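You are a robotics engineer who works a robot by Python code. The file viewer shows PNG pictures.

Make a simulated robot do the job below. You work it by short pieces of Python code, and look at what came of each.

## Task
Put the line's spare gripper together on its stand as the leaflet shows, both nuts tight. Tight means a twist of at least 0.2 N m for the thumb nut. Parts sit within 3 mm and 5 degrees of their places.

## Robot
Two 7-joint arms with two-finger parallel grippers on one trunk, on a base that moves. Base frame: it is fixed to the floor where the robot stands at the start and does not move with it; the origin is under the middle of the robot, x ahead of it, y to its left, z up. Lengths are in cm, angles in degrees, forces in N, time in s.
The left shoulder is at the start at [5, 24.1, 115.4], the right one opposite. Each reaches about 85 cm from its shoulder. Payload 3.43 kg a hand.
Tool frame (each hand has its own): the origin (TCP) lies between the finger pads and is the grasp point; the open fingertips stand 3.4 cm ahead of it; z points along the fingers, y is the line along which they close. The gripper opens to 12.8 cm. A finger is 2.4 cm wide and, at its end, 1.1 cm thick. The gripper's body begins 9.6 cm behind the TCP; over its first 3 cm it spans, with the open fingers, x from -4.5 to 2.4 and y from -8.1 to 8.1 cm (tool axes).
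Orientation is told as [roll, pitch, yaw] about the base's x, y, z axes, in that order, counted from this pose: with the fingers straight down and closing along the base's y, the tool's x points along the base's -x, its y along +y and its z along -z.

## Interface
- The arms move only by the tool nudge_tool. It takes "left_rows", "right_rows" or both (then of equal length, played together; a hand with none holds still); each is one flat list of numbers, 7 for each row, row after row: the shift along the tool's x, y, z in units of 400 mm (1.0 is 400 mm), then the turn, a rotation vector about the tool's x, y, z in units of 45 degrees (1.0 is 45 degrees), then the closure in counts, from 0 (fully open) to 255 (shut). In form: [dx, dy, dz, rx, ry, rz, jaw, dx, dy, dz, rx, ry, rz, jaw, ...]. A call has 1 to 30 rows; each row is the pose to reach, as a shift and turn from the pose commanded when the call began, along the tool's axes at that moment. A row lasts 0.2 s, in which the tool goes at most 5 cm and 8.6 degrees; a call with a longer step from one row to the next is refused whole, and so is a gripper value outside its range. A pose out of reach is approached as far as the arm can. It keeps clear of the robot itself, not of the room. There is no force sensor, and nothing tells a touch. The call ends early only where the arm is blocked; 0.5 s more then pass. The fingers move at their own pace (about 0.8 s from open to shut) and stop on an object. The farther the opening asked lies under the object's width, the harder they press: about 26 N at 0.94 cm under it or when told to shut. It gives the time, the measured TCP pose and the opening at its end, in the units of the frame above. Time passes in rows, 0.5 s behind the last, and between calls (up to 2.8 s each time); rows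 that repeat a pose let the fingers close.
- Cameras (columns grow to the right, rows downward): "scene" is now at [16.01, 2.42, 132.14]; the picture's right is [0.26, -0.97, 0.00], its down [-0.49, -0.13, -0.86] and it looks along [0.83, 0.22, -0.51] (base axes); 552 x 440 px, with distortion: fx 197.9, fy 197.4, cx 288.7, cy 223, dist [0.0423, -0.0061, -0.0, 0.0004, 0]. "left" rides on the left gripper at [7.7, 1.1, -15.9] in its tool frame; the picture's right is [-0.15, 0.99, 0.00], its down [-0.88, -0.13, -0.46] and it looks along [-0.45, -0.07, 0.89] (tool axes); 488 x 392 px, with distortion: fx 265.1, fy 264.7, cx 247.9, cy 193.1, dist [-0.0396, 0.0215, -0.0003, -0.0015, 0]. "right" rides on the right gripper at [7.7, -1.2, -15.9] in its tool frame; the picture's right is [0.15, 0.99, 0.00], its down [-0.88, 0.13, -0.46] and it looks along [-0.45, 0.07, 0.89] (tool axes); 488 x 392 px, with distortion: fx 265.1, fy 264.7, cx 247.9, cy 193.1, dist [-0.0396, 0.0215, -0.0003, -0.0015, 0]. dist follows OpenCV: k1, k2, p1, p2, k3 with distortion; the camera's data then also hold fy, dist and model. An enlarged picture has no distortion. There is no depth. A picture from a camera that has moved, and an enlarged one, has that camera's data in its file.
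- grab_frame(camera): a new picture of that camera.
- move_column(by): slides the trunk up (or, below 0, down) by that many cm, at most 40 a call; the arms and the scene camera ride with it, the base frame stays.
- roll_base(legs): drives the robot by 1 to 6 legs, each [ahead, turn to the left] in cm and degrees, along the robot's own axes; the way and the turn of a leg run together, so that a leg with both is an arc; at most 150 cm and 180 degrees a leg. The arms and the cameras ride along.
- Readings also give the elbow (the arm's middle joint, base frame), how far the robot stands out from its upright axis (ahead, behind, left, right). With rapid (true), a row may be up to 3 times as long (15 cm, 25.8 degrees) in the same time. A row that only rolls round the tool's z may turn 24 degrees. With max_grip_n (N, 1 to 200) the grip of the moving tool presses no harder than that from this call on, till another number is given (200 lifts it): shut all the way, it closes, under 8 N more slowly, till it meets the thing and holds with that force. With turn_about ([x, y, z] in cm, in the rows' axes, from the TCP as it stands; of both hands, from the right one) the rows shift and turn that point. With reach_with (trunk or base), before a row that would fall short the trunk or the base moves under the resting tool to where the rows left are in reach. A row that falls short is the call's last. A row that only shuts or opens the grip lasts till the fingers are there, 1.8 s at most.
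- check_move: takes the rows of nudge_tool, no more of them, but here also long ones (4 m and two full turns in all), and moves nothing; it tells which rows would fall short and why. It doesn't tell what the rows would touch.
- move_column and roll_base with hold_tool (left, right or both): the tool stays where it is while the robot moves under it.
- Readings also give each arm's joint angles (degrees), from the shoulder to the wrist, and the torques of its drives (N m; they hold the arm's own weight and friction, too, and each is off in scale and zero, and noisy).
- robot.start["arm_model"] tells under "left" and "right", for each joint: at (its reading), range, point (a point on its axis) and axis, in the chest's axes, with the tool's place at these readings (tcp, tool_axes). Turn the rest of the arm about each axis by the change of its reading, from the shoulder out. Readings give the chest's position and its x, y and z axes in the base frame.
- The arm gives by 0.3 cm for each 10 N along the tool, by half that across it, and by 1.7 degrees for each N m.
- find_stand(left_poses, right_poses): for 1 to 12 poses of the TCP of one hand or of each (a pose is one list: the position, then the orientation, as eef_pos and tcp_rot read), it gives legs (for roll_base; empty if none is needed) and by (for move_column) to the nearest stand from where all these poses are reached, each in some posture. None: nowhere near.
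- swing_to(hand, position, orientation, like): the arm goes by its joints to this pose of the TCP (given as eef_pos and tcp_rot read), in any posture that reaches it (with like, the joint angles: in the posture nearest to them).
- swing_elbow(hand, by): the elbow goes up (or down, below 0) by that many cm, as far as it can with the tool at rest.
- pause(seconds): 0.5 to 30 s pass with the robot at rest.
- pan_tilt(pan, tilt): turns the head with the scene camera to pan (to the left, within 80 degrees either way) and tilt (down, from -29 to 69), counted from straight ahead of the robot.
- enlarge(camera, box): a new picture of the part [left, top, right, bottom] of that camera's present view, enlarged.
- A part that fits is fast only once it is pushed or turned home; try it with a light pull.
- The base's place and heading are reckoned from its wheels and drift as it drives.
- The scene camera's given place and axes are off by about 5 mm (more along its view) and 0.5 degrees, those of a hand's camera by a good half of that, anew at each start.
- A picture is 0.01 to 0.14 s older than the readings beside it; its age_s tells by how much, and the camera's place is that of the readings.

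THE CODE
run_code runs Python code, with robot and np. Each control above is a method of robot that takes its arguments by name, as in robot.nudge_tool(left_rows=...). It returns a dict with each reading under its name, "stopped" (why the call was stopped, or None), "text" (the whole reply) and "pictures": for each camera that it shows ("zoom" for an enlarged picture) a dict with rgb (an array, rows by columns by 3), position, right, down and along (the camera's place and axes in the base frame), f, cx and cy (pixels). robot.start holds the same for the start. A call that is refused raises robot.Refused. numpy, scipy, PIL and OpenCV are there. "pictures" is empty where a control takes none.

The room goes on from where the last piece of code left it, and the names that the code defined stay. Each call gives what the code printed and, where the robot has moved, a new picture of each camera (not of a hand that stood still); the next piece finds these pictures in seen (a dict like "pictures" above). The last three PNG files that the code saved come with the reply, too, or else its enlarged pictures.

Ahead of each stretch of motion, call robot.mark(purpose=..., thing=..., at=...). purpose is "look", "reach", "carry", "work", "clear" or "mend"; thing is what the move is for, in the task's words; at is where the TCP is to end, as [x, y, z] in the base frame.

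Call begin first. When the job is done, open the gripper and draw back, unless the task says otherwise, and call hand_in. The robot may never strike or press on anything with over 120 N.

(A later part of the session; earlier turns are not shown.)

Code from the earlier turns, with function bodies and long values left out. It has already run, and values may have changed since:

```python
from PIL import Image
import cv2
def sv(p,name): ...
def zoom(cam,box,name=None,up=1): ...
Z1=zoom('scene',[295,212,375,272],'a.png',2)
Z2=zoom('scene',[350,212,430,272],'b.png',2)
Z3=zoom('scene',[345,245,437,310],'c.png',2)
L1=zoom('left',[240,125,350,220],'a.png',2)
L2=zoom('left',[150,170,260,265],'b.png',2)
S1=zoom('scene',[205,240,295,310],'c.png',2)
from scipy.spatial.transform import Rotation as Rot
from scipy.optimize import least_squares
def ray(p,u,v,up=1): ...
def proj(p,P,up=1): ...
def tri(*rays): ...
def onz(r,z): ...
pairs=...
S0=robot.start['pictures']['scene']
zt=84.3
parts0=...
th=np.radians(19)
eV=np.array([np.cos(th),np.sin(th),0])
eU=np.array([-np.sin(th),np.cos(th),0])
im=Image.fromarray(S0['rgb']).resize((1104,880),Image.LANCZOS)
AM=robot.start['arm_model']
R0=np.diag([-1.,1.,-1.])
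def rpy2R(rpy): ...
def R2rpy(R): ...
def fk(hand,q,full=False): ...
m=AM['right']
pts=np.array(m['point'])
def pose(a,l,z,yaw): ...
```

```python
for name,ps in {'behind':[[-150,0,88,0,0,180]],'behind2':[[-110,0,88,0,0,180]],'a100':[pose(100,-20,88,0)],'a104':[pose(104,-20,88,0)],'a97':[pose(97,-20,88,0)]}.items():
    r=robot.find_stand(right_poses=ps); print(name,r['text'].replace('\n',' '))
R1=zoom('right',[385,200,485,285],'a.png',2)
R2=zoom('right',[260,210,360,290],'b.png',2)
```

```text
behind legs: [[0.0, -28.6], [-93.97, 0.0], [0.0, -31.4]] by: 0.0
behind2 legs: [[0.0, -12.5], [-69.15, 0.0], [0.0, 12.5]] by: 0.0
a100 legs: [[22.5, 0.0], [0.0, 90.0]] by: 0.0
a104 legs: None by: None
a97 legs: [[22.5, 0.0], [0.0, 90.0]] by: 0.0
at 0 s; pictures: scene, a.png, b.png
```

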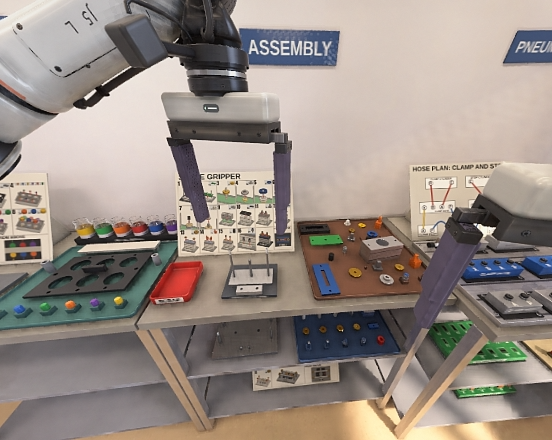

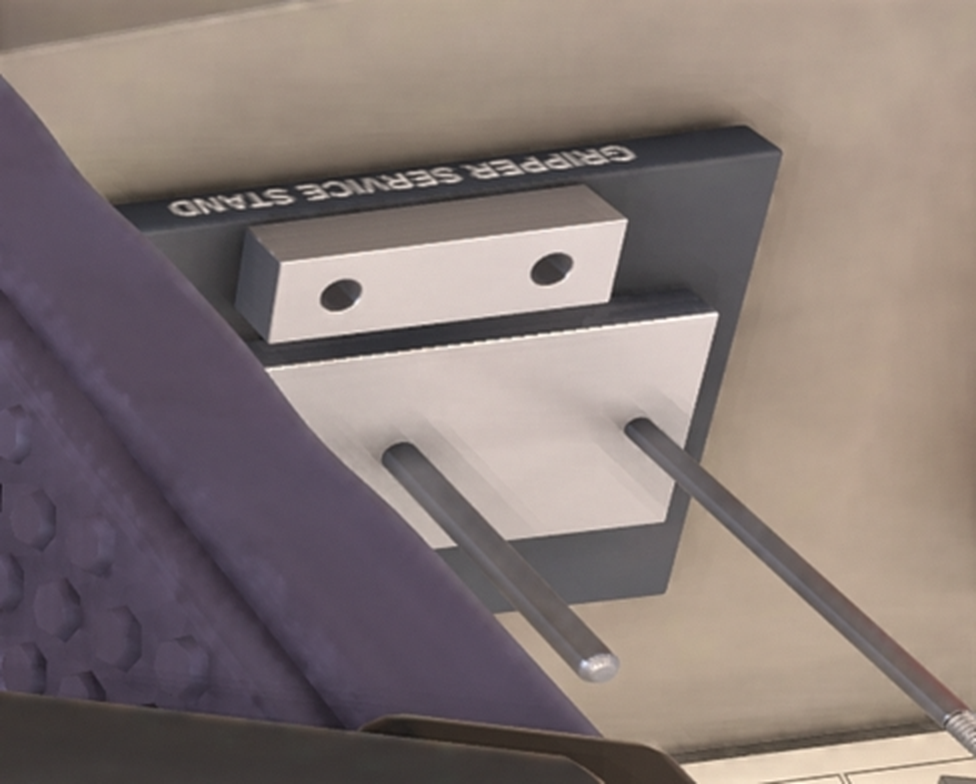

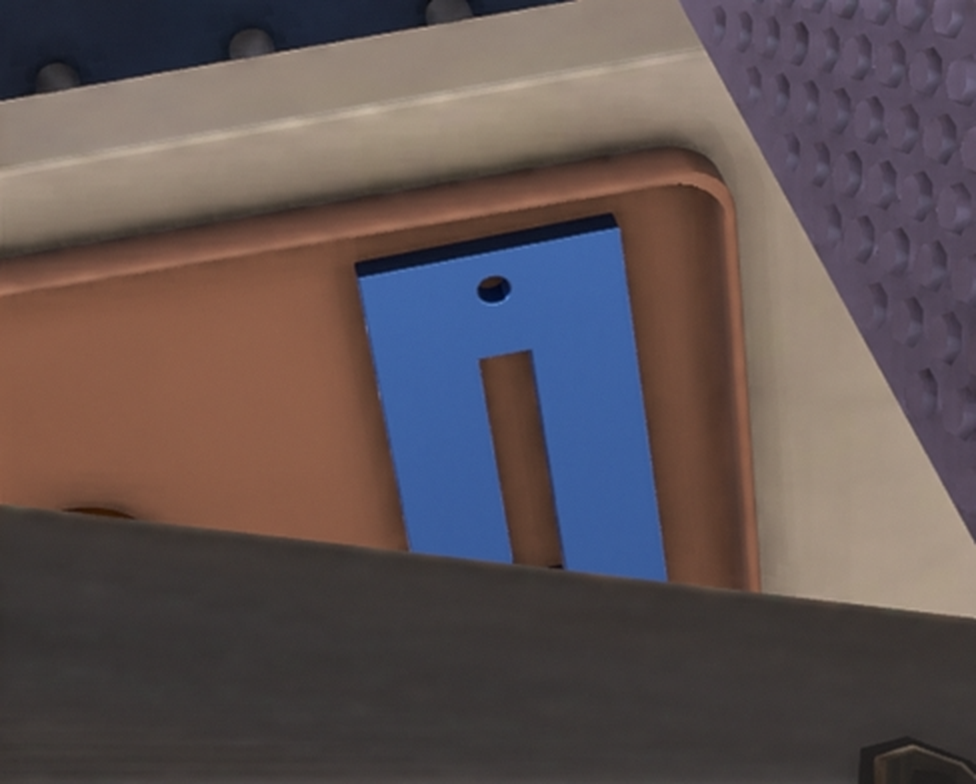

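```python
for k,(a,b,c) in {'mid_top':((600,665),(585,560),(541,253)),'holeL':((551,269),(543,218),(444,611)),'holeR':((340,295),(366,298),(636,605)),'plFL':((718,314),(744,217),(287,558)),'stFL':((781,153),(742,52),(202,706)),'blkFL':((627,219),(585,153),(376,652)),'blkFR':((279,262),(296,284),(695,643))}.items():
    P,e=tri(ray(R1,*a,2),ray(L1,*b,2)); print(k,P,e,'scene resid',(proj(S1,P,2)[0]-c)/2/S1['f']*57.3)
print('blue',*tri(ray(R2,494,289,2),ray(L2,349,235,2)))
print('blue',*tri(ray(R2,620,227,2),ray(L2,416,155,2)))
print('blue',*tri(ray(R2,358,279,2),ray(L2,243,254,2)))
def ik(hand,P,R,q0,w=0.002):
    lim=np.array(AM[hand]['range'])
    def f(q):
        p,r=fk(hand,q); return np.r_[p-P,Rot.from_matrix(r@R.T).as_rotvec()*30,w*(q-q0)]
    s=least_squares(f,np.clip(q0,lim[:,0]+.1,lim[:,1]-.1),bounds=(lim[:,0],lim[:,1])); return s.x,np.linalg.norm(s.fun[:6])
def Rz(a): return Rot.from_euler('z',a,degrees=True).as_matrix()
tg={'cone':(93.7,-35.8,88,90),'fing1':(89.5,-48.2,88,90),'yellow':(91.7,-41.8,88,90),'guide':(89.6,-19.4,88,90),'fit2':(58,-47.4,90,0),'cover':(61,-17.4,88,0),'piston':(59,-36.8,88,90),'stand':(60.4,6,90,90),'standhi':(60.4,6,105,90),'standhi0':(60.4,11,103,0),'fit':(55,6,92,0)}
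for bx,by,h in [(22.5,0,60),(22.5,0,52),(22.5,-4,55),(22.5,0,45)]:
    print(bx,by,h)
    sh=np.array([bx,by,115.4])+Rz(h)@np.array([5,-24.1,0])
    for k,(a,l,z,yw) in tg.items():
        P=a*eV+l*eU+[0,0,z]; Pc=Rz(-h)@(P-[bx,by,115.4]); Rc=Rz(-h)@rpy2R([0,0,yw+19])
        q,e=ik('right',Pc,Rc,np.array(AM['right']['at']))
        print('  ',k,Pc,'d %.1f'%np.linalg.norm(P+[0,0,23.6]-sh),q.round(0),'%.2f'%e)
```

```text
mid_top [55.9  26.14 92.08] [0.343, 0.343] scene resid [-0.82  0.94]
holeL [50.23 26.65 85.83] [0.404, 0.404] scene resid [-0.81  0.91]
holeR [51.58 22.4  85.8 ] [0.389, 0.389] scene resid [-0.83  0.91]
plFL [51.07 31.39 85.37] [0.417, 0.417] scene resid [-0.85  0.87]
stFL [47.41 31.65 84.38] [0.399, 0.399] scene resid [-0.85  0.84]
blkFL [48.8  27.69 85.79] [0.383, 0.383] scene resid [-0.85  0.88]
blkFR [51.03 20.8  85.67] [0.381, 0.381] scene resid [-0.93  0.88]
blue [57.91  1.88 83.86] [0.302, 0.302]
blue [55.91  4.18 83.82] [0.326, 0.326]
blue [58.11 -1.09 83.79] [0.32, 0.32]
22.5 0 60
   cone [ 35.98 -69.01 -27.4 ] d 54.7 [ 81.  85. -87.  61.  93. -84. -73.] 0.00
   fing1 [ 24.67 -75.61 -27.4 ] d 55.3 [ 85.  97. -94.  58.  96. -82. -89.] 0.00
   yellow [ 30.53 -72.22 -27.4 ] d 54.6 [ 82.  92. -91.  61.  94. -83. -80.] 0.00
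   guide [ 43.64 -53.94 -27.4 ] d 49.0 [ 81.  77. -86.  81.  89. -85. -45.] 0.00
   fit2 [  1.43 -54.34 -25.4 ] d 30.5 [ 10. 147. -98. 126. 164. -21. -41.] 1.20
   cover [ 23.37 -33.67 -27.4 ] d 21.1 [ 76.  97. -88. 144.  83. -82.  89.] 1.28
   piston [  9.13 -47.   -27.4 ] d 23.6 [ 81. 147. -98. 142.  84. -76. -54.] 0.01
   stand [ 38.27 -15.61 -25.4 ] d 34.4 [ 83.  44. -85. 119.  85. -92.  26.] 0.00
   standhi [ 38.27 -15.61 -10.4 ] d 36.8 [  94.   39.  -68.  114.  103. -111.   28.] 0.00
   standhi0 [ 41.55 -11.84 -12.4 ] d 40.1 [  97.   33.  -78.  105.  100. -104.  115.] 0.00
   fit [ 34.2  -12.07 -23.4 ] d 31.6 [ 83.  38. -82. 125.  87. -96. 128.] 0.00
22.5 0 52
   cone [ 45.23 -63.33 -27.4 ] d 56.3 [ 82.  70. -85.  53.  90. -86. -74.] 0.00
   fing1 [ 34.96 -71.44 -27.4 ] d 56.2 [ 80.  84. -87.  54.  93. -84. -87.] 0.00
   yellow [ 40.29 -67.27 -27.4 ] d 55.9 [ 81.  78. -86.  55.  91. -85. -80.] 0.00
   guide [ 50.73 -47.34 -27.4 ] d 51.4 [ 82.  63. -86.  73.  87. -87. -47.] 0.00
   fit2 [  8.97 -53.61 -25.4 ] d 29.8 [ 97. 146. -95. 129.  85. -93.  17.] 0.00
   cover [ 27.83 -30.09 -27.4 ] d 23.9 [ 79.  83. -89. 142.  82. -85.  92.] 0.00
   piston [ 15.59 -45.27 -27.4 ] d 24.0 [ 86. 131. -98. 141.  83. -81. -46.] 0.00
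   stand [ 40.07 -10.13 -25.4 ] d 37.8 [ 84.  33. -87. 111.  85. -92.  21.] 0.00
   standhi [ 40.07 -10.13 -10.4 ] d 40.0 [  95.   29.  -71.  106.  100. -109.   22.] 0.00
   standhi0 [ 42.79  -5.94 -12.4 ] d 43.4 [  98.   22.  -79.   97.   99. -103.  110.] 0.00
   fit [ 35.54  -7.19 -23.4 ] d 34.9 [ 84.  28. -84. 118.  87. -96. 122.] 0.00
22.5 -4 55
   cone [ 45.13 -63.31 -27.4 ] d 56.2 [ 82.  71. -85.  54.  90. -86. -71.] 0.00
   fing1 [ 34.45 -70.88 -27.4 ] d 55.4 [ 81.  86. -88.  58.  93. -84. -83.] 0.00
   yellow [ 39.99 -66.99 -27.4 ] d 55.5 [ 81.  79. -86.  57.  91. -85. -76.] 0.00
   guide [ 51.46 -47.64 -27.4 ] d 52.2 [ 83.  61. -86.  70.  87. -87. -45.] 0.00
   fit2 [  9.43 -51.71 -25.4 ] d 28.0 [ 97. 146. -95. 133.  85. -93.  23.] 0.00
   cover [ 29.49 -29.21 -27.4 ] d 25.3 [ 79.  79. -87. 139.  82. -86.  96.] 0.00
   piston [ 16.47 -43.73 -27.4 ] d 23.0 [ 86. 128. -98. 143.  83. -81. -39.] 0.00
   stand [ 42.76  -9.92 -25.4 ] d 40.4 [ 85.  31. -87. 105.  86. -92.  20.] 0.00
   standhi [ 42.76  -9.92 -10.4 ] d 42.4 [  96.   27.  -73.  100.   99. -108.   20.] 0.00
   standhi0 [ 45.7   -5.88 -12.4 ] d 46.0 [  98.   20.  -80.   90.   98. -102.  107.] 0.00
   fit [ 38.39  -6.75 -23.4 ] d 37.6 [ 85.  27. -84. 112.  87. -95. 120.] 0.00
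22.5 0 45
   cone [ 52.61 -57.34 -27.4 ] d 58.2 [ 84.  56. -86.  43.  89. -86. -77.] 0.00
   fing1 [ 43.4  -66.65 -27.4 ] d 57.4 [ 82.  71. -85.  48.  90. -86. -88.] 0.00
   yellow [ 48.19 -61.86 -27.4 ] d 57.5 [ 83.  64. -86.  47.  89. -86. -81.] 0.00
   guide [ 56.12 -40.8  -27.4 ] d 53.9 [ 84.  49. -87.  64.  87. -87. -50.] 0.00
   fit2 [ 15.44 -52.12 -25.4 ] d 30.0 [ 94. 132. -95. 129.  86. -90.  23.] 0.00
   cover [ 31.29 -26.47 -27.4 ] d 26.7 [ 78.  71. -86. 136.  82. -88.  91.] 0.00
   piston [ 20.99 -43.03 -27.4 ] d 25.1 [ 85. 117. -96. 139.  84. -81. -41.] 0.00
   stand [ 41.01  -5.17 -25.4 ] d 40.7 [ 85.  23. -88. 104.  86. -91.  17.] 0.00
   standhi [ 41.01  -5.17 -10.4 ] d 42.8 [  96.   20.  -73.   99.   99. -108.   17.] 0.00
   standhi0 [ 43.2   -0.68 -12.4 ] d 46.2 [  99.   13.  -80.   89.   99. -101.  104.] 0.00
   fit [ 36.15  -2.81 -23.4 ] d 37.7 [ 85.  20. -85. 111.  87. -95. 117.] 0.00
at 0 s; pictures: none, as the robot has not moved
```

```python
Rk=zoom('right',[200,0,440,160]); Lk=zoom('left',[60,0,300,160])
for a,b in [((190,135),(245,124)),((325,157),(378,101)),((548,198),(592,58)),((680,220),(722,37))]:
    print('knee',*tri(ray(Rk,*a,2),ray(Lk,*b,2)))
print('leg right foot',*tri(ray(Rk,20,615,2),ray(Lk,440,622,2)))
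for k,(p,uv,z) in {'legL foot':(Rk,(698,478),0),'legL foot2':(Rk,(738,470),0),'nb foot':(Lk,(367,567),0),'edge':(R2,(300,118),83),'edge2':(R1,(100,38),83)}.items():
    P=onz(ray(p,*uv,2),z); print(k,P,P@eV,P@eU)
# shelf edges: intersect planes through edge lines
def line_plane(p,a,b,up):
    o,d1=ray(p,*a,up); _,d2=ray(p,*b,up); n=np.cross(d1,d2); return n/np.linalg.norm(n),o
for nm,(a,b,c,d) in {'low':((60,640),(730,503),(420,838),(760,788)),'mid':((200,735),(960,590),(380,755),(800,712))}.items():
    n1,o1=line_plane(Rk,a,b,2); n2,o2=line_plane(S0,c,d,2)
    P=np.linalg.solve(np.array([n1,n2,eU]),[n1@o1,n2@o2,-7]); print(nm,P,P@eV)
```

```text
knee [ 17.48 -17.78  40.74] [0.256, 0.256]
knee [17.3  -7.95 39.39] [0.216, 0.216]
knee [17.39  8.5  40.45] [0.362, 0.362]
knee [17.56 18.08 41.39] [0.22, 0.22]
leg right foot [ 70.37 -33.57 -13.09] [0.799, 0.799]
legL foot [38.86 45.73  0.  ] 51.631284535159885 30.582291034896443
legL foot2 [37.31 50.05  0.  ] 51.56931192336299 35.17880845182087
nb foot [ 58.   -35.77   0.  ] 43.19946934783694 -52.70113350554451
edge [55.06 -3.06 83.  ] 51.06608869736046 -20.8206317791614
edge2 [47.88 16.59 83.  ] 50.67726846973264 0.09766509400717417
low [43.02  7.41 45.7 ] 43.08460272235199
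mid [43.8   7.68 69.47] 43.90849454384027
at 0 s; pictures: 030_zoom.png, 031_zoom.png
```

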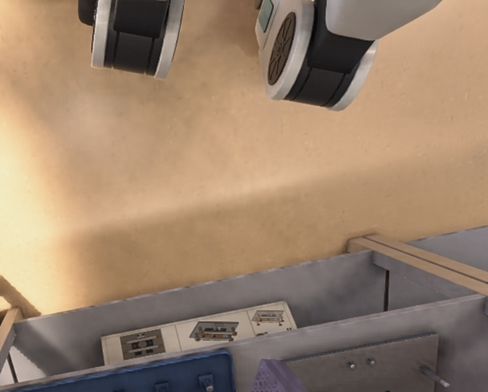

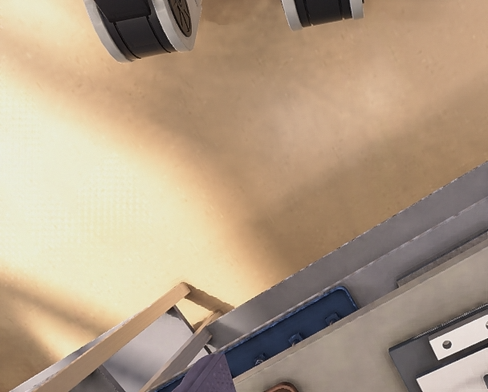

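```python
robot.mark(purpose='reach',thing='stand and parts tray of the spare gripper',at=[55.4,17.4,113.0])
r=robot.roll_base(legs=[[22.5,0],[0,52]]); print(r['text'])
r=robot.pan_tilt(pan=-42,tilt=42); print(r['text'])
LAST=r
```

```text
time: 4.2
left_eef_pos: [32.71, 42.81, 118.33]
left_tcp_rot: [0.0, -0.1, 53.0]
left_gripper_width: 12.83
left_joint angles: [119.2, 37.1, -79.2, 93.7, -62.6, 115.2, -114.8]
left_joint torques: [16.64, -1.66, 6.74, -3.15, 0.06, 0.04, -0.01]
left_elbow: [6.19, 46.84, 128.28]
right_eef_pos: [55.17, 17.77, 113.16]
right_tcp_rot: [0.0, 0.0, 52.8]
right_gripper_width: 12.82
right_joint angles: [105.9, 37.8, -65.5, 112.7, 117.2, -115.2, 83.9]
right_joint torques: [10.18, 0.21, 4.49, -1.21, 0.08, -0.05, 0.06]
right_elbow: [73.71, -1.68, 123.12]
trunk travel left (down, up): [-32.5, 7.6]
robot x, y, heading: [22.46, -0.35, 52.7]
stands out: [44.8, 28.0, 47.9, 48.5]
chest position: [22.44, -0.01, 115.36]
chest axes: [[0.6042, 0.7968, 0.0], [-0.7968, 0.6042, 0.0001], [0.0001, 0.0, 1.0]]
head pan, tilt: [15.1, 30.6]
time: 5.8
left_eef_pos: [32.68, 42.82, 118.33]
left_tcp_rot: [0.0, -0.1, 53.0]
left_gripper_width: 12.83
left_joint angles: [119.2, 37.1, -79.2, 93.7, -62.6, 115.2, -114.8]
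left_joint torques: [16.74, -0.97, 6.73, -3.08, 0.1, -0.05, 0.02]
left_elbow: [6.02, 46.84, 128.32]
right_eef_pos: [55.15, 17.79, 113.16]
right_tcp_rot: [-0.1, -0.1, 52.9]
right_gripper_width: 12.82
right_joint angles: [105.9, 37.7, -65.5, 112.7, 117.2, -115.2, 83.9]
right_joint torques: [10.72, -0.46, 4.16, -1.52, 0.04, -0.01, 0.13]
right_elbow: [73.49, -1.87, 123.13]
trunk travel left (down, up): [-32.5, 7.6]
robot x, y, heading: [22.46, -0.35, 52.8]
stands out: [44.8, 28.0, 47.9, 48.5]
chest position: [22.44, 0.0, 115.37]
chest axes: [[0.6039, 0.7971, 0.0], [-0.7971, 0.6039, 0.0], [0.0, 0.0, 1.0]]
head pan, tilt: [-42.1, 42.0]
at 6 s; pictures: scene, right, left
```

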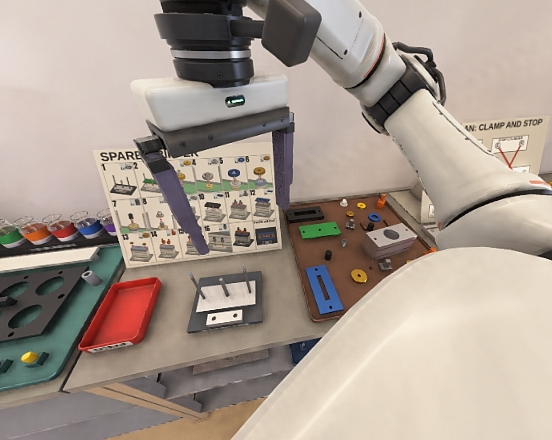

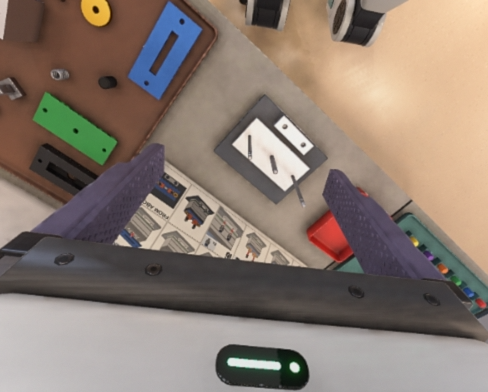

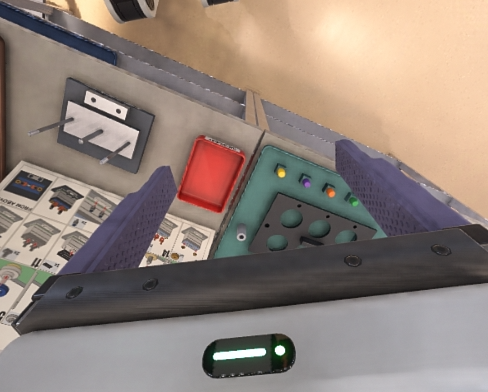

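```python
zoom('scene',[98,155,165,205],'a.png',2)
zoom('scene',[215,148,282,200],'b.png',2)
zoom('scene',[222,195,287,250],'c.png',2)
```

```text
at 6 s; pictures: a.png, b.png, c.png
```

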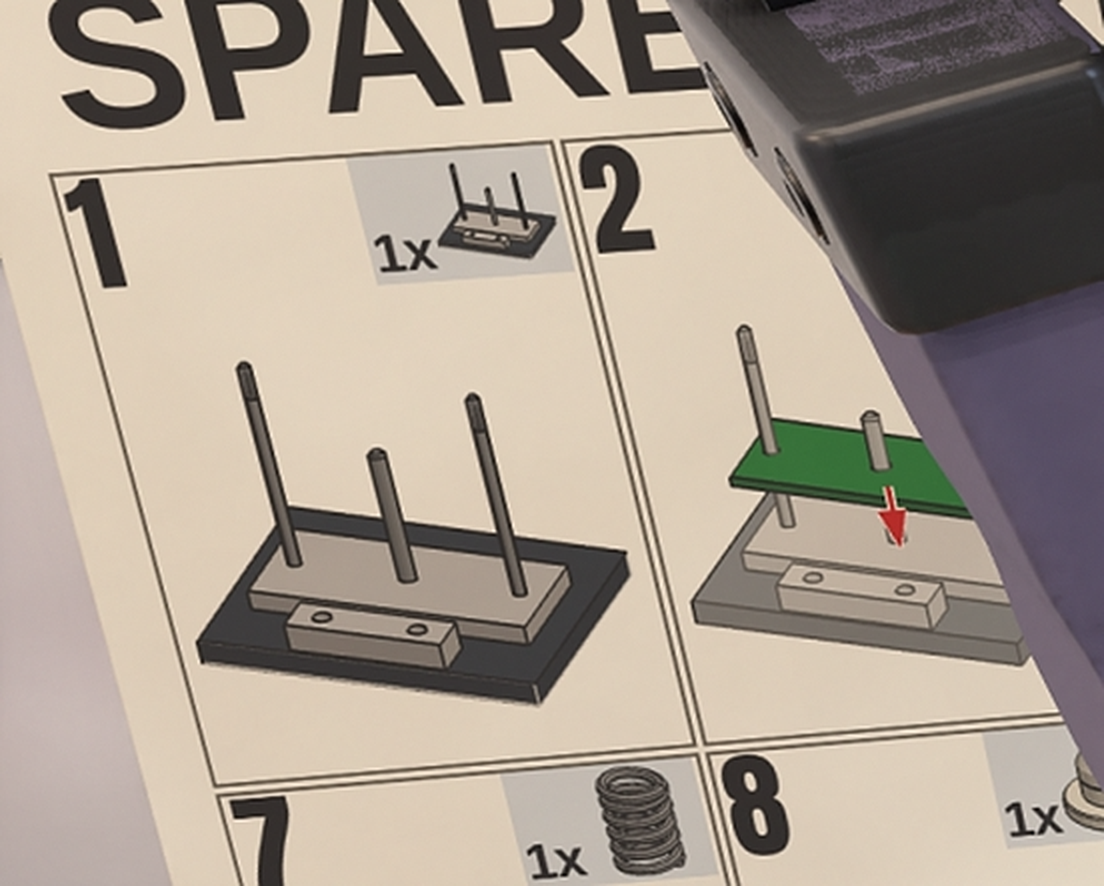

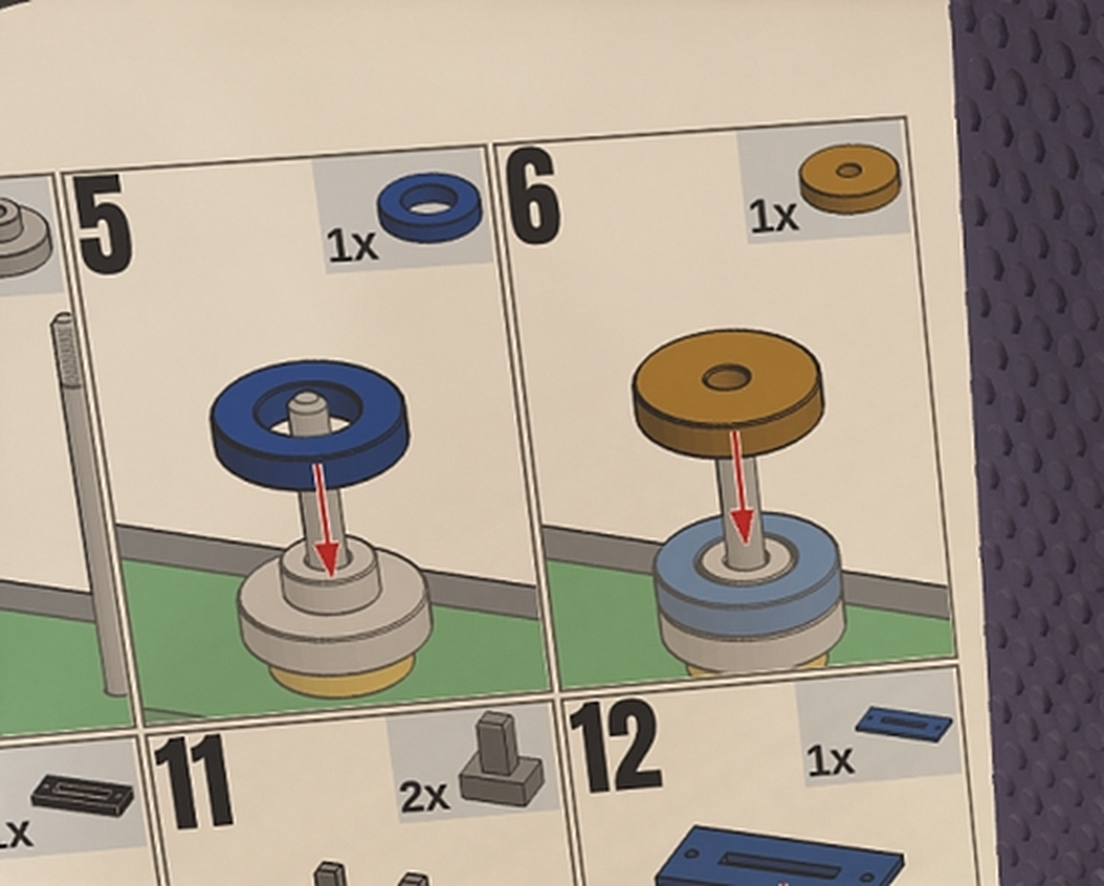

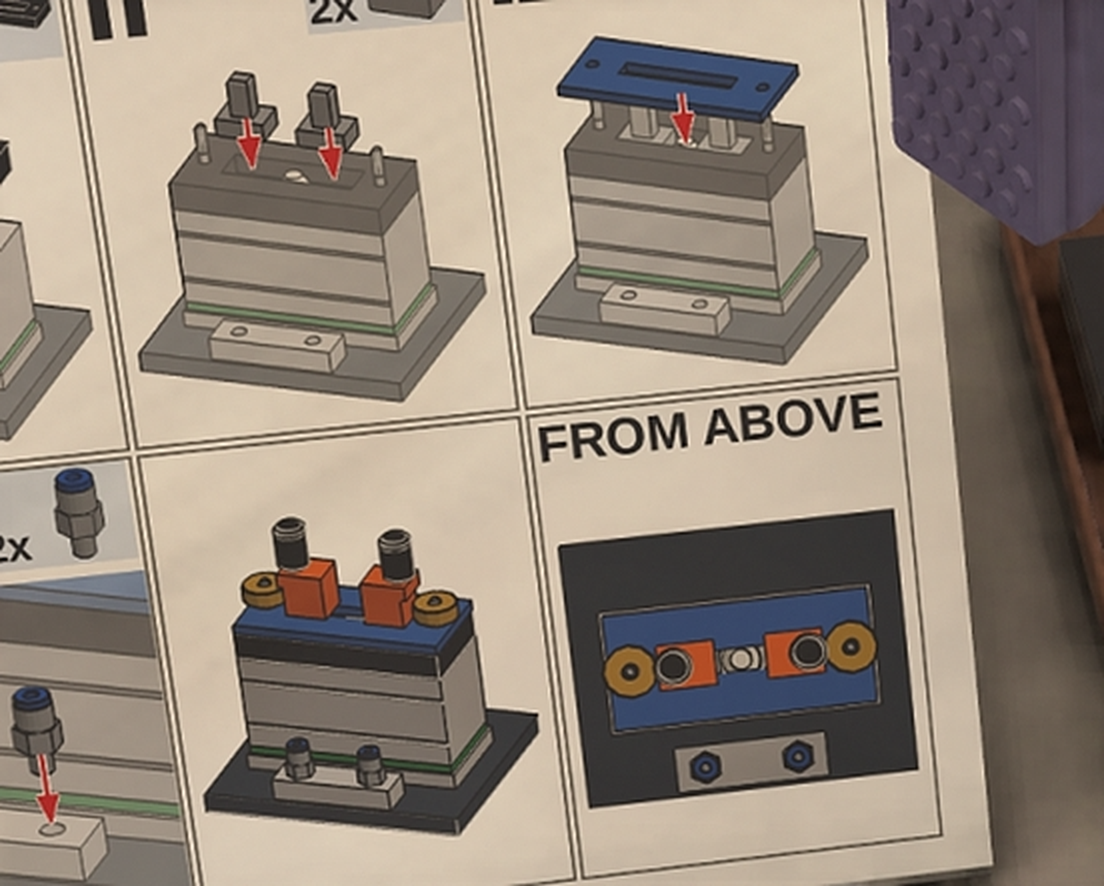

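```python
def zoomr(cam,box,name,up=2,rot=180):
    z=zoom(cam,box); im=Image.fromarray(z['rgb']); im=im.resize((im.width*up,im.height*up),Image.LANCZOS).rotate(rot,expand=True); im.save(name); return z
zoomr('left',[0,160,90,232],'a.png')
zoomr('right',[150,170,240,242],'b.png')
zoomr('left',[35,180,125,252],'c.png')
```

```text
at 6 s; pictures: a.png, b.png, c.png
```

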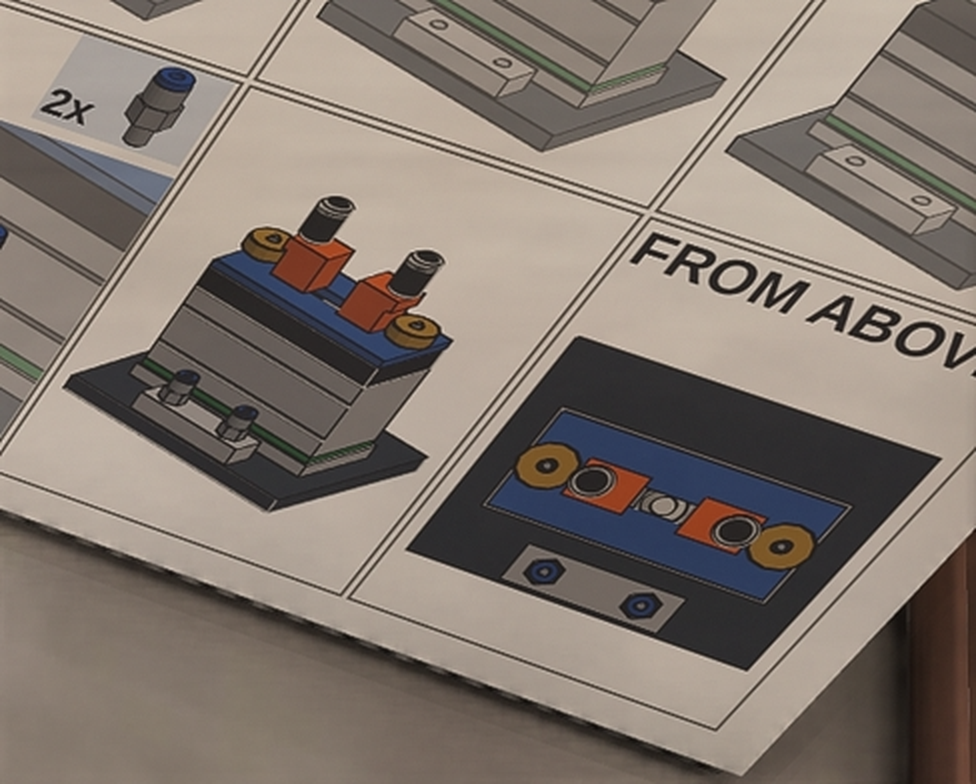

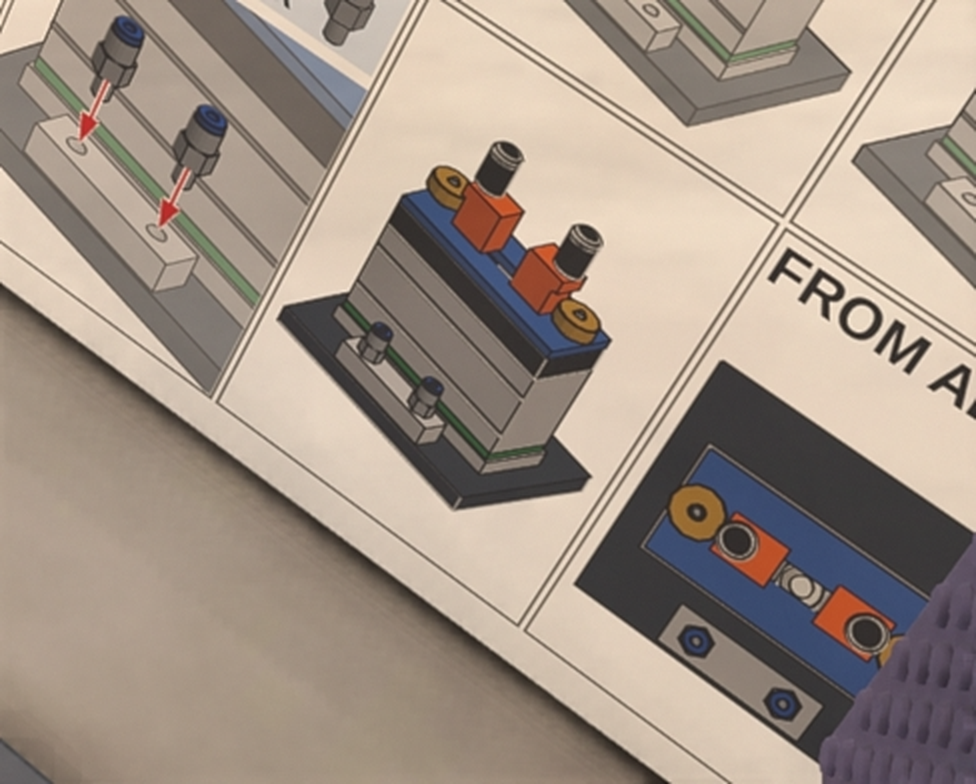

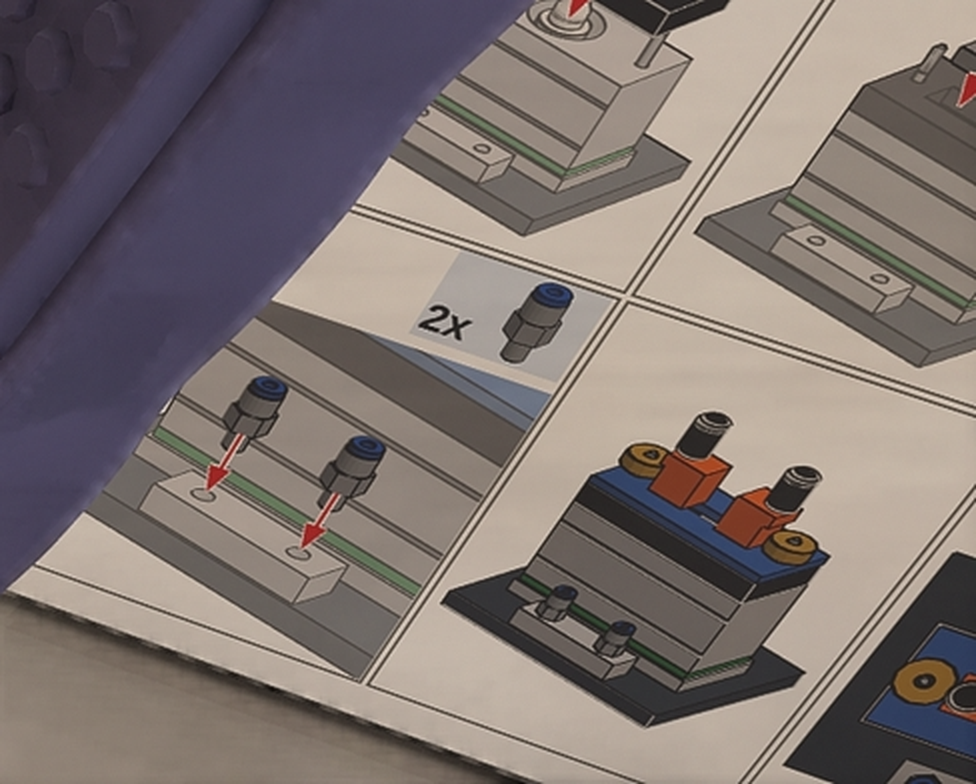

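```python
def zat(cam,P,half=None,name=None,up=2,pic=None,mag=6):
    """enlarge around the 3D point P"""
    p=pic or robot.grab_frame(camera=cam)['pictures'][cam]
    u,v=proj(p,np.array(P,float))[0]; H,W=p['rgb'].shape[:2]
    w,h=W/mag/2,H/mag/2
    u=min(max(u,w),W-w); v=min(max(v,h),H-h)
    z=zoom(cam,[u-w,v-h,u+w,v+h],name,up); z['cam']=cam; return z
A_R=zoom('right',[208,92,340,212],'a.png',2); A_R['cam']='right'
A_L=zoom('left',[22,70,162,182],'b.png',2); A_L['cam']='left'
A_S=zoom('scene',[178,255,278,340],'c.png',2); A_S['cam']='scene'
for z in (A_R,A_L,A_S): print({k:v for k,v in z.items() if k!='rgb'})
```

```text
{'position': array([ 51.33,  11.23, 129.09]), 'right': array([-0.88,  0.48, -0.  ]), 'down': array([0.43, 0.78, 0.46]), 'along': array([ 0.22,  0.4 , -0.89]), 'f': 855.9, 'cx': 158.3, 'cy': 330.0, 'age_s': 0.031, 'cam': 'right'}
{'position': array([ 27.11,  37.33, 134.19]), 'right': array([-0.7 ,  0.71,  0.  ]), 'down': array([0.63, 0.62, 0.46]), 'along': array([ 0.33,  0.32, -0.89]), 'f': 904.8, 'cx': 781.7, 'cy': 428.3, 'age_s': 0.043, 'cam': 'left'}
{'position': array([ 35.14,   7.16, 130.34]), 'right': array([ 0.19, -0.98,  0.  ]), 'down': array([-0.66, -0.12, -0.74]), 'along': array([ 0.73,  0.14, -0.67]), 'f': 1042.9, 'cx': 591.9, 'cy': -167.0, 'age_s': 0.038, 'cam': 'scene'}
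at 6 s; pictures: a.png, b.png, c.png
```

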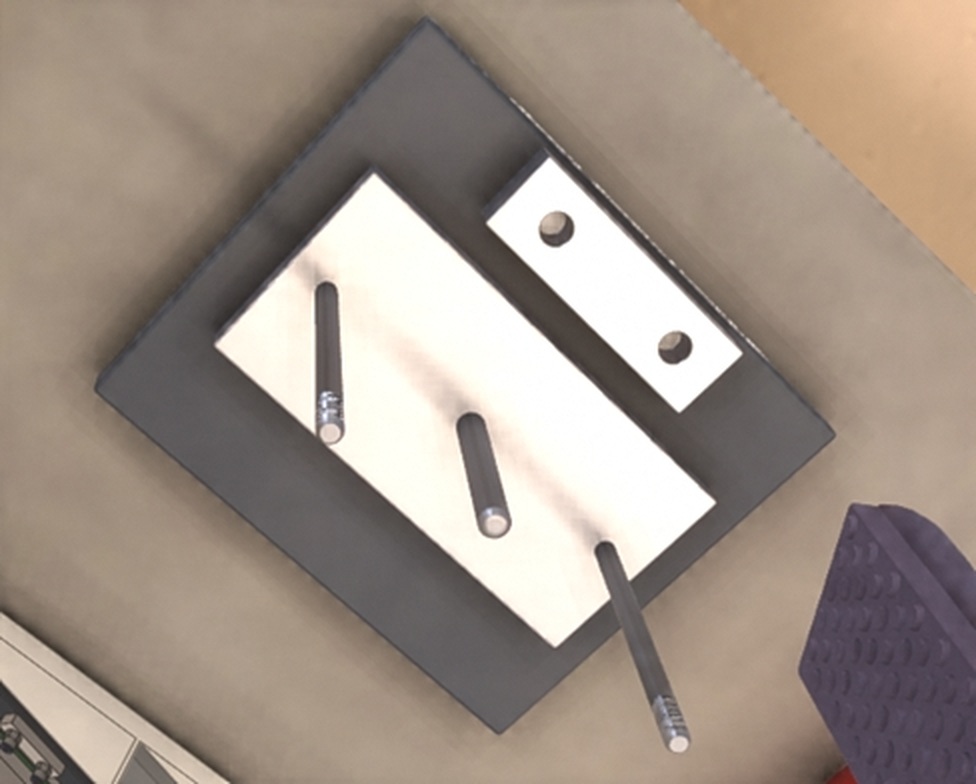

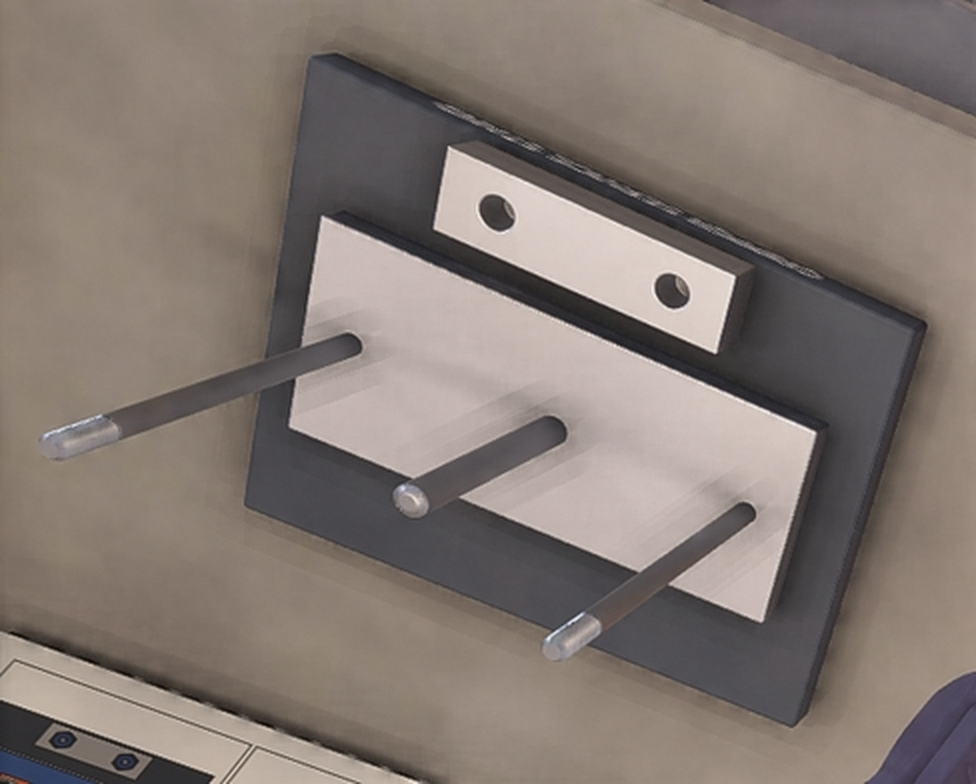

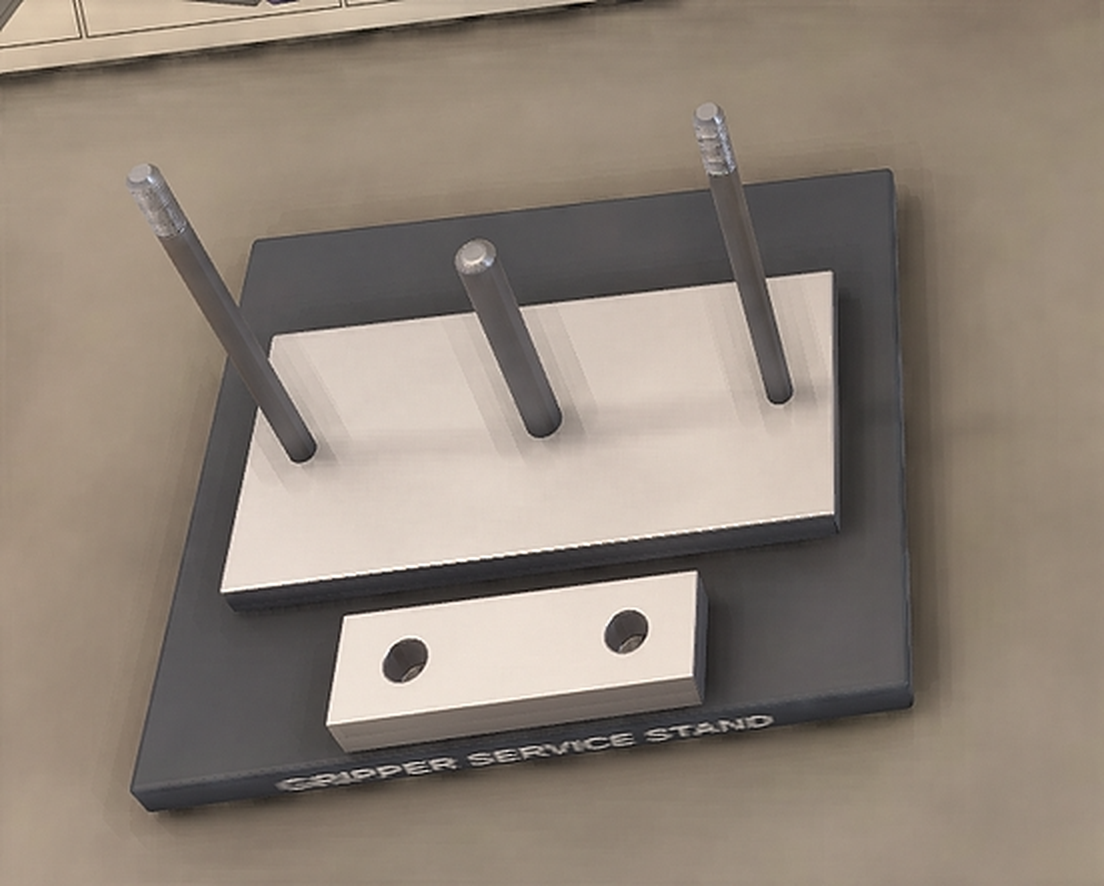

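```python
import copy
def cmat(p):
    M=np.array([p['right'],p['down'],p['along']],float).T
    U,_,Vt=np.linalg.svd(M); return U@Vt
CAL={'scene':np.zeros(6),'left':np.zeros(6),'right':np.zeros(6)}
def corr(p,c=None,extra=None,drift=None):
    c=CAL[p['cam']] if c is None else c
    if extra is not None: c=c+extra
    M=cmat(p); pos=np.array(p['position'],float)+M@c[:3]; M=M@Rot.from_rotvec(np.radians(c[3:])).as_matrix()
    if drift is not None:
        D=Rz(drift[2]); pos=D@pos+[drift[0],drift[1],0]; M=D@M
    q=dict(p); q.update(position=pos,right=M[:,0],down=M[:,1],along=M[:,2]); return q
S1['cam']='scene';L1['cam']='left';R1['cam']='right';L2['cam']='left';R2['cam']='right'
for z in (Z1,Z2,Z3): z['cam']='scene'
# stand frame: s (along rods, + = robot's left), t (+ = away from the robot), z above the plate top
def standpts(s):
    x,y,z0,yaw,a,b,c,h1,h2,bl,bf,bb,bz,hd,hv,sa,sf,sb,sz=s
    L={'rodL':(c,0,h1),'rodR':(-c,0,h1),'mid':(0,0,h2),'plFL':(a,-b,0),'plFR':(-a,-b,0),'plBL':(a,b,0),'plBR':(-a,b,0),
    'blkFL':(bl,bf,bz),'blkFR':(-bl,bf,bz),'blkBL':(bl,bb,bz),'blkBR':(-bl,bb,bz),'holeL':(hd,hv,bz),'holeR':(-hd,hv,bz),
    'stFL':(sa,sf,sz),'stFR':(-sa,sf,sz),'stBL':(sa,sb,sz),'stBR':(-sa,sb,sz)}
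    R=Rz(yaw); return {k:np.array([x,y,z0])+R@np.array([v[1],v[0],v[2]]) for k,v in L.items()}
VIEWS={}
def addview(name,p,obs,up=2,old=False): VIEWS[name]=dict(p=p,obs={k:(np.array(v,float)+.5)/up-.5 for k,v in obs.items()},old=old)
addview('A_R',A_R,{'rodL':(678,744),'rodR':(330,433),'mid':(494,523),'plFL':(716,502),'plFR':(374,173),'plBL':(556,648),'plBR':(215,345),'blkFL':(742,353),'blkFR':(551,156),'blkBL':(680,412),'blkBR':(487,221),'holeL':(675,347),'holeR':(556,228)})
addview('A_L',A_L,{'rodL':(553,650),'rodR':(50,448),'mid':(409,499),'plFL':(816,431),'plFR':(321,216),'plBL':(764,622),'plBR':(289,427),'blkFL':(735,276),'blkFR':(448,147),'blkBL':(717,353),'blkBR':(433,230),'holeL':(671,290),'holeR':(497,212)})
addview('A_S',A_S,{'rodL':(140,174),'rodR':(708,112),'mid':(474,254),'plFL':(220,592),'plFR':(834,514),'plBL':(273,335),'plBR':(833,271),'blkFL':(327,725),'blkFR':(694,676),'blkBL':(344,616),'blkBR':(697,571),'holeL':(405,660),'holeR':(626,631)})
addview('S1',S1,{k:v[0] for k,v in {'rodL':((291,129),),'rodR':((753,118),),'mid':((541,251),)}.items()}|{k:v[0] for k,v in pairs.items() if k[:2] in('pl','bl','ho')},old=True)
addview('L1',L1,{'rodL':(877,547),'rodR':(381,747),'mid':(585,561)}|{k:v[1] for k,v in pairs.items() if k[:2] in('pl','bl','ho')},old=True)
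addview('R1',R1,{'mid':(601,666),'holeL':(551,269),'holeR':(340,295),'plFL':(718,314),'plBL':(666,521),'blkFL':(627,219),'blkFR':(279,262),'blkBL':(610,302),'blkBR':(268,343)},old=True)
ST=np.array([55.9,26.1,85.4,19,6.3,2.9,5.1,10.5,6.7,3.6,-6.3,-4.2,.4,2.2,-5.2,7.7,-7,5,-1.])
FREE={}
def BA(verbose=True):
    global ST,DRIFT,VX
    names=list(VIEWS); fk_=list(FREE)
    x0=np.r_[ST,CAL['scene'],CAL['left'],CAL['right'],np.zeros(3),np.zeros(6*len(names)),np.ravel([FREE[k] for k in fk_])]
    def un(x):
        i=19; c={'scene':x[i:i+6],'left':x[i+6:i+12],'right':x[i+12:i+18]}; i+=18; dr=x[i:i+3]; i+=3
        ex=x[i:i+6*len(names)].reshape(-1,6); i+=6*len(names); return x[:19],c,dr,ex,x[i:].reshape(-1,3)
    def f(x,rep=False):
        s,c,dr,ex,fp=un(x); pts=standpts(s); pts.update(zip(fk_,fp)); out=[]
        for n,e in zip(names,ex):
            V=VIEWS[n]; q=corr(V['p'],c[V['p']['cam']],e,dr if V['old'] else None)
            ks=list(V['obs']); d=proj(q,np.array([pts[k] for k in ks]))-np.array([V['obs'][k] for k in ks])
            if rep: print(n,'rms %.2f'%np.sqrt((d**2).mean()),'worst',ks[np.abs(d).max(1).argmax()],'%.2f'%np.abs(d).max(),'ex',e)
            out.append(d.ravel()/0.5)
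        out+=[c['scene']/.5,c['left']/.3,c['right']/.3,dr/[1,1,1],(ex/[.03,.03,.03,.07,.07,.07]).ravel(),(s-x0[:19])/50]
        return np.concatenate(out)
    r=least_squares(f,x0,loss='soft_l1',f_scale=3); s,c,dr,ex,fp=un(r.x); ST=s.copy(); CAL.update({k:v.copy() for k,v in c.items()}); DRIFT=dr; FREE.update(zip(fk_,fp)); VX=dict(zip(names,ex))
    sd=np.sqrt(np.diag(np.linalg.inv(r.jac.T@r.jac)))
    if verbose:
        f(r.x,True); print('stand',s,'\n sd',sd[:9]); print(CAL,'\n sd right',sd[31:37],'drift',dr)
        for i,k in enumerate(fk_): print(k,FREE[k],sd[40+6*len(names)+3*i:][:3])
BA()
```

```text
A_R rms 0.38 worst blkFR 0.74 ex [-0.01 -0.01  0.01 -0.   -0.03 -0.02]
A_L rms 0.41 worst plBL 0.97 ex [ 0.01  0.   -0.    0.03  0.02  0.07]
A_S rms 0.28 worst mid 0.53 ex [-0.   -0.   -0.    0.02 -0.01 -0.04]
S1 rms 0.55 worst blkFR 1.26 ex [ 0.    0.    0.   -0.02  0.01  0.04]
L1 rms 0.41 worst blkFR 0.98 ex [-0.01  0.   -0.   -0.04 -0.03 -0.05]
R1 rms 0.58 worst mid 1.71 ex [ 0.01  0.01 -0.01  0.    0.03  0.01]
stand [54.91 26.21 85.81 18.59  6.44  2.99  5.26 10.68  6.79  3.62 -6.23 -4.06  0.4   2.22 -5.14  7.7  -7.    5.   -1.  ] 
 sd [0.24 0.19 0.42 0.19 0.05 0.03 0.04 0.09 0.06]
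{'scene': array([-0.44,  0.52,  0.24, -0.3 , -0.31, -0.07]), 'left': array([-0.01,  0.15, -0.12, -0.17, -0.3 ,  0.22]), 'right': array([-0.07, -0.21, -0.13,  0.04,  0.11, -0.19])} 
 sd right [0.2  0.17 0.2  0.1  0.12 0.17] drift [-0.21 -0.63  1.08]
at 6 s; pictures: none, as the robot has not moved
```

```python
B_R=zoom('right',[0,60,150,200],'a.png',2); B_R['cam']='right'
B_S=zoom('scene',[280,192,365,262],'b.png',2); B_S['cam']='scene'
B_R2=zoom('right',[60,0,220,110],'c.png',2); B_R2['cam']='right'
```

```text
at 6 s; pictures: a.png, b.png, c.png
```

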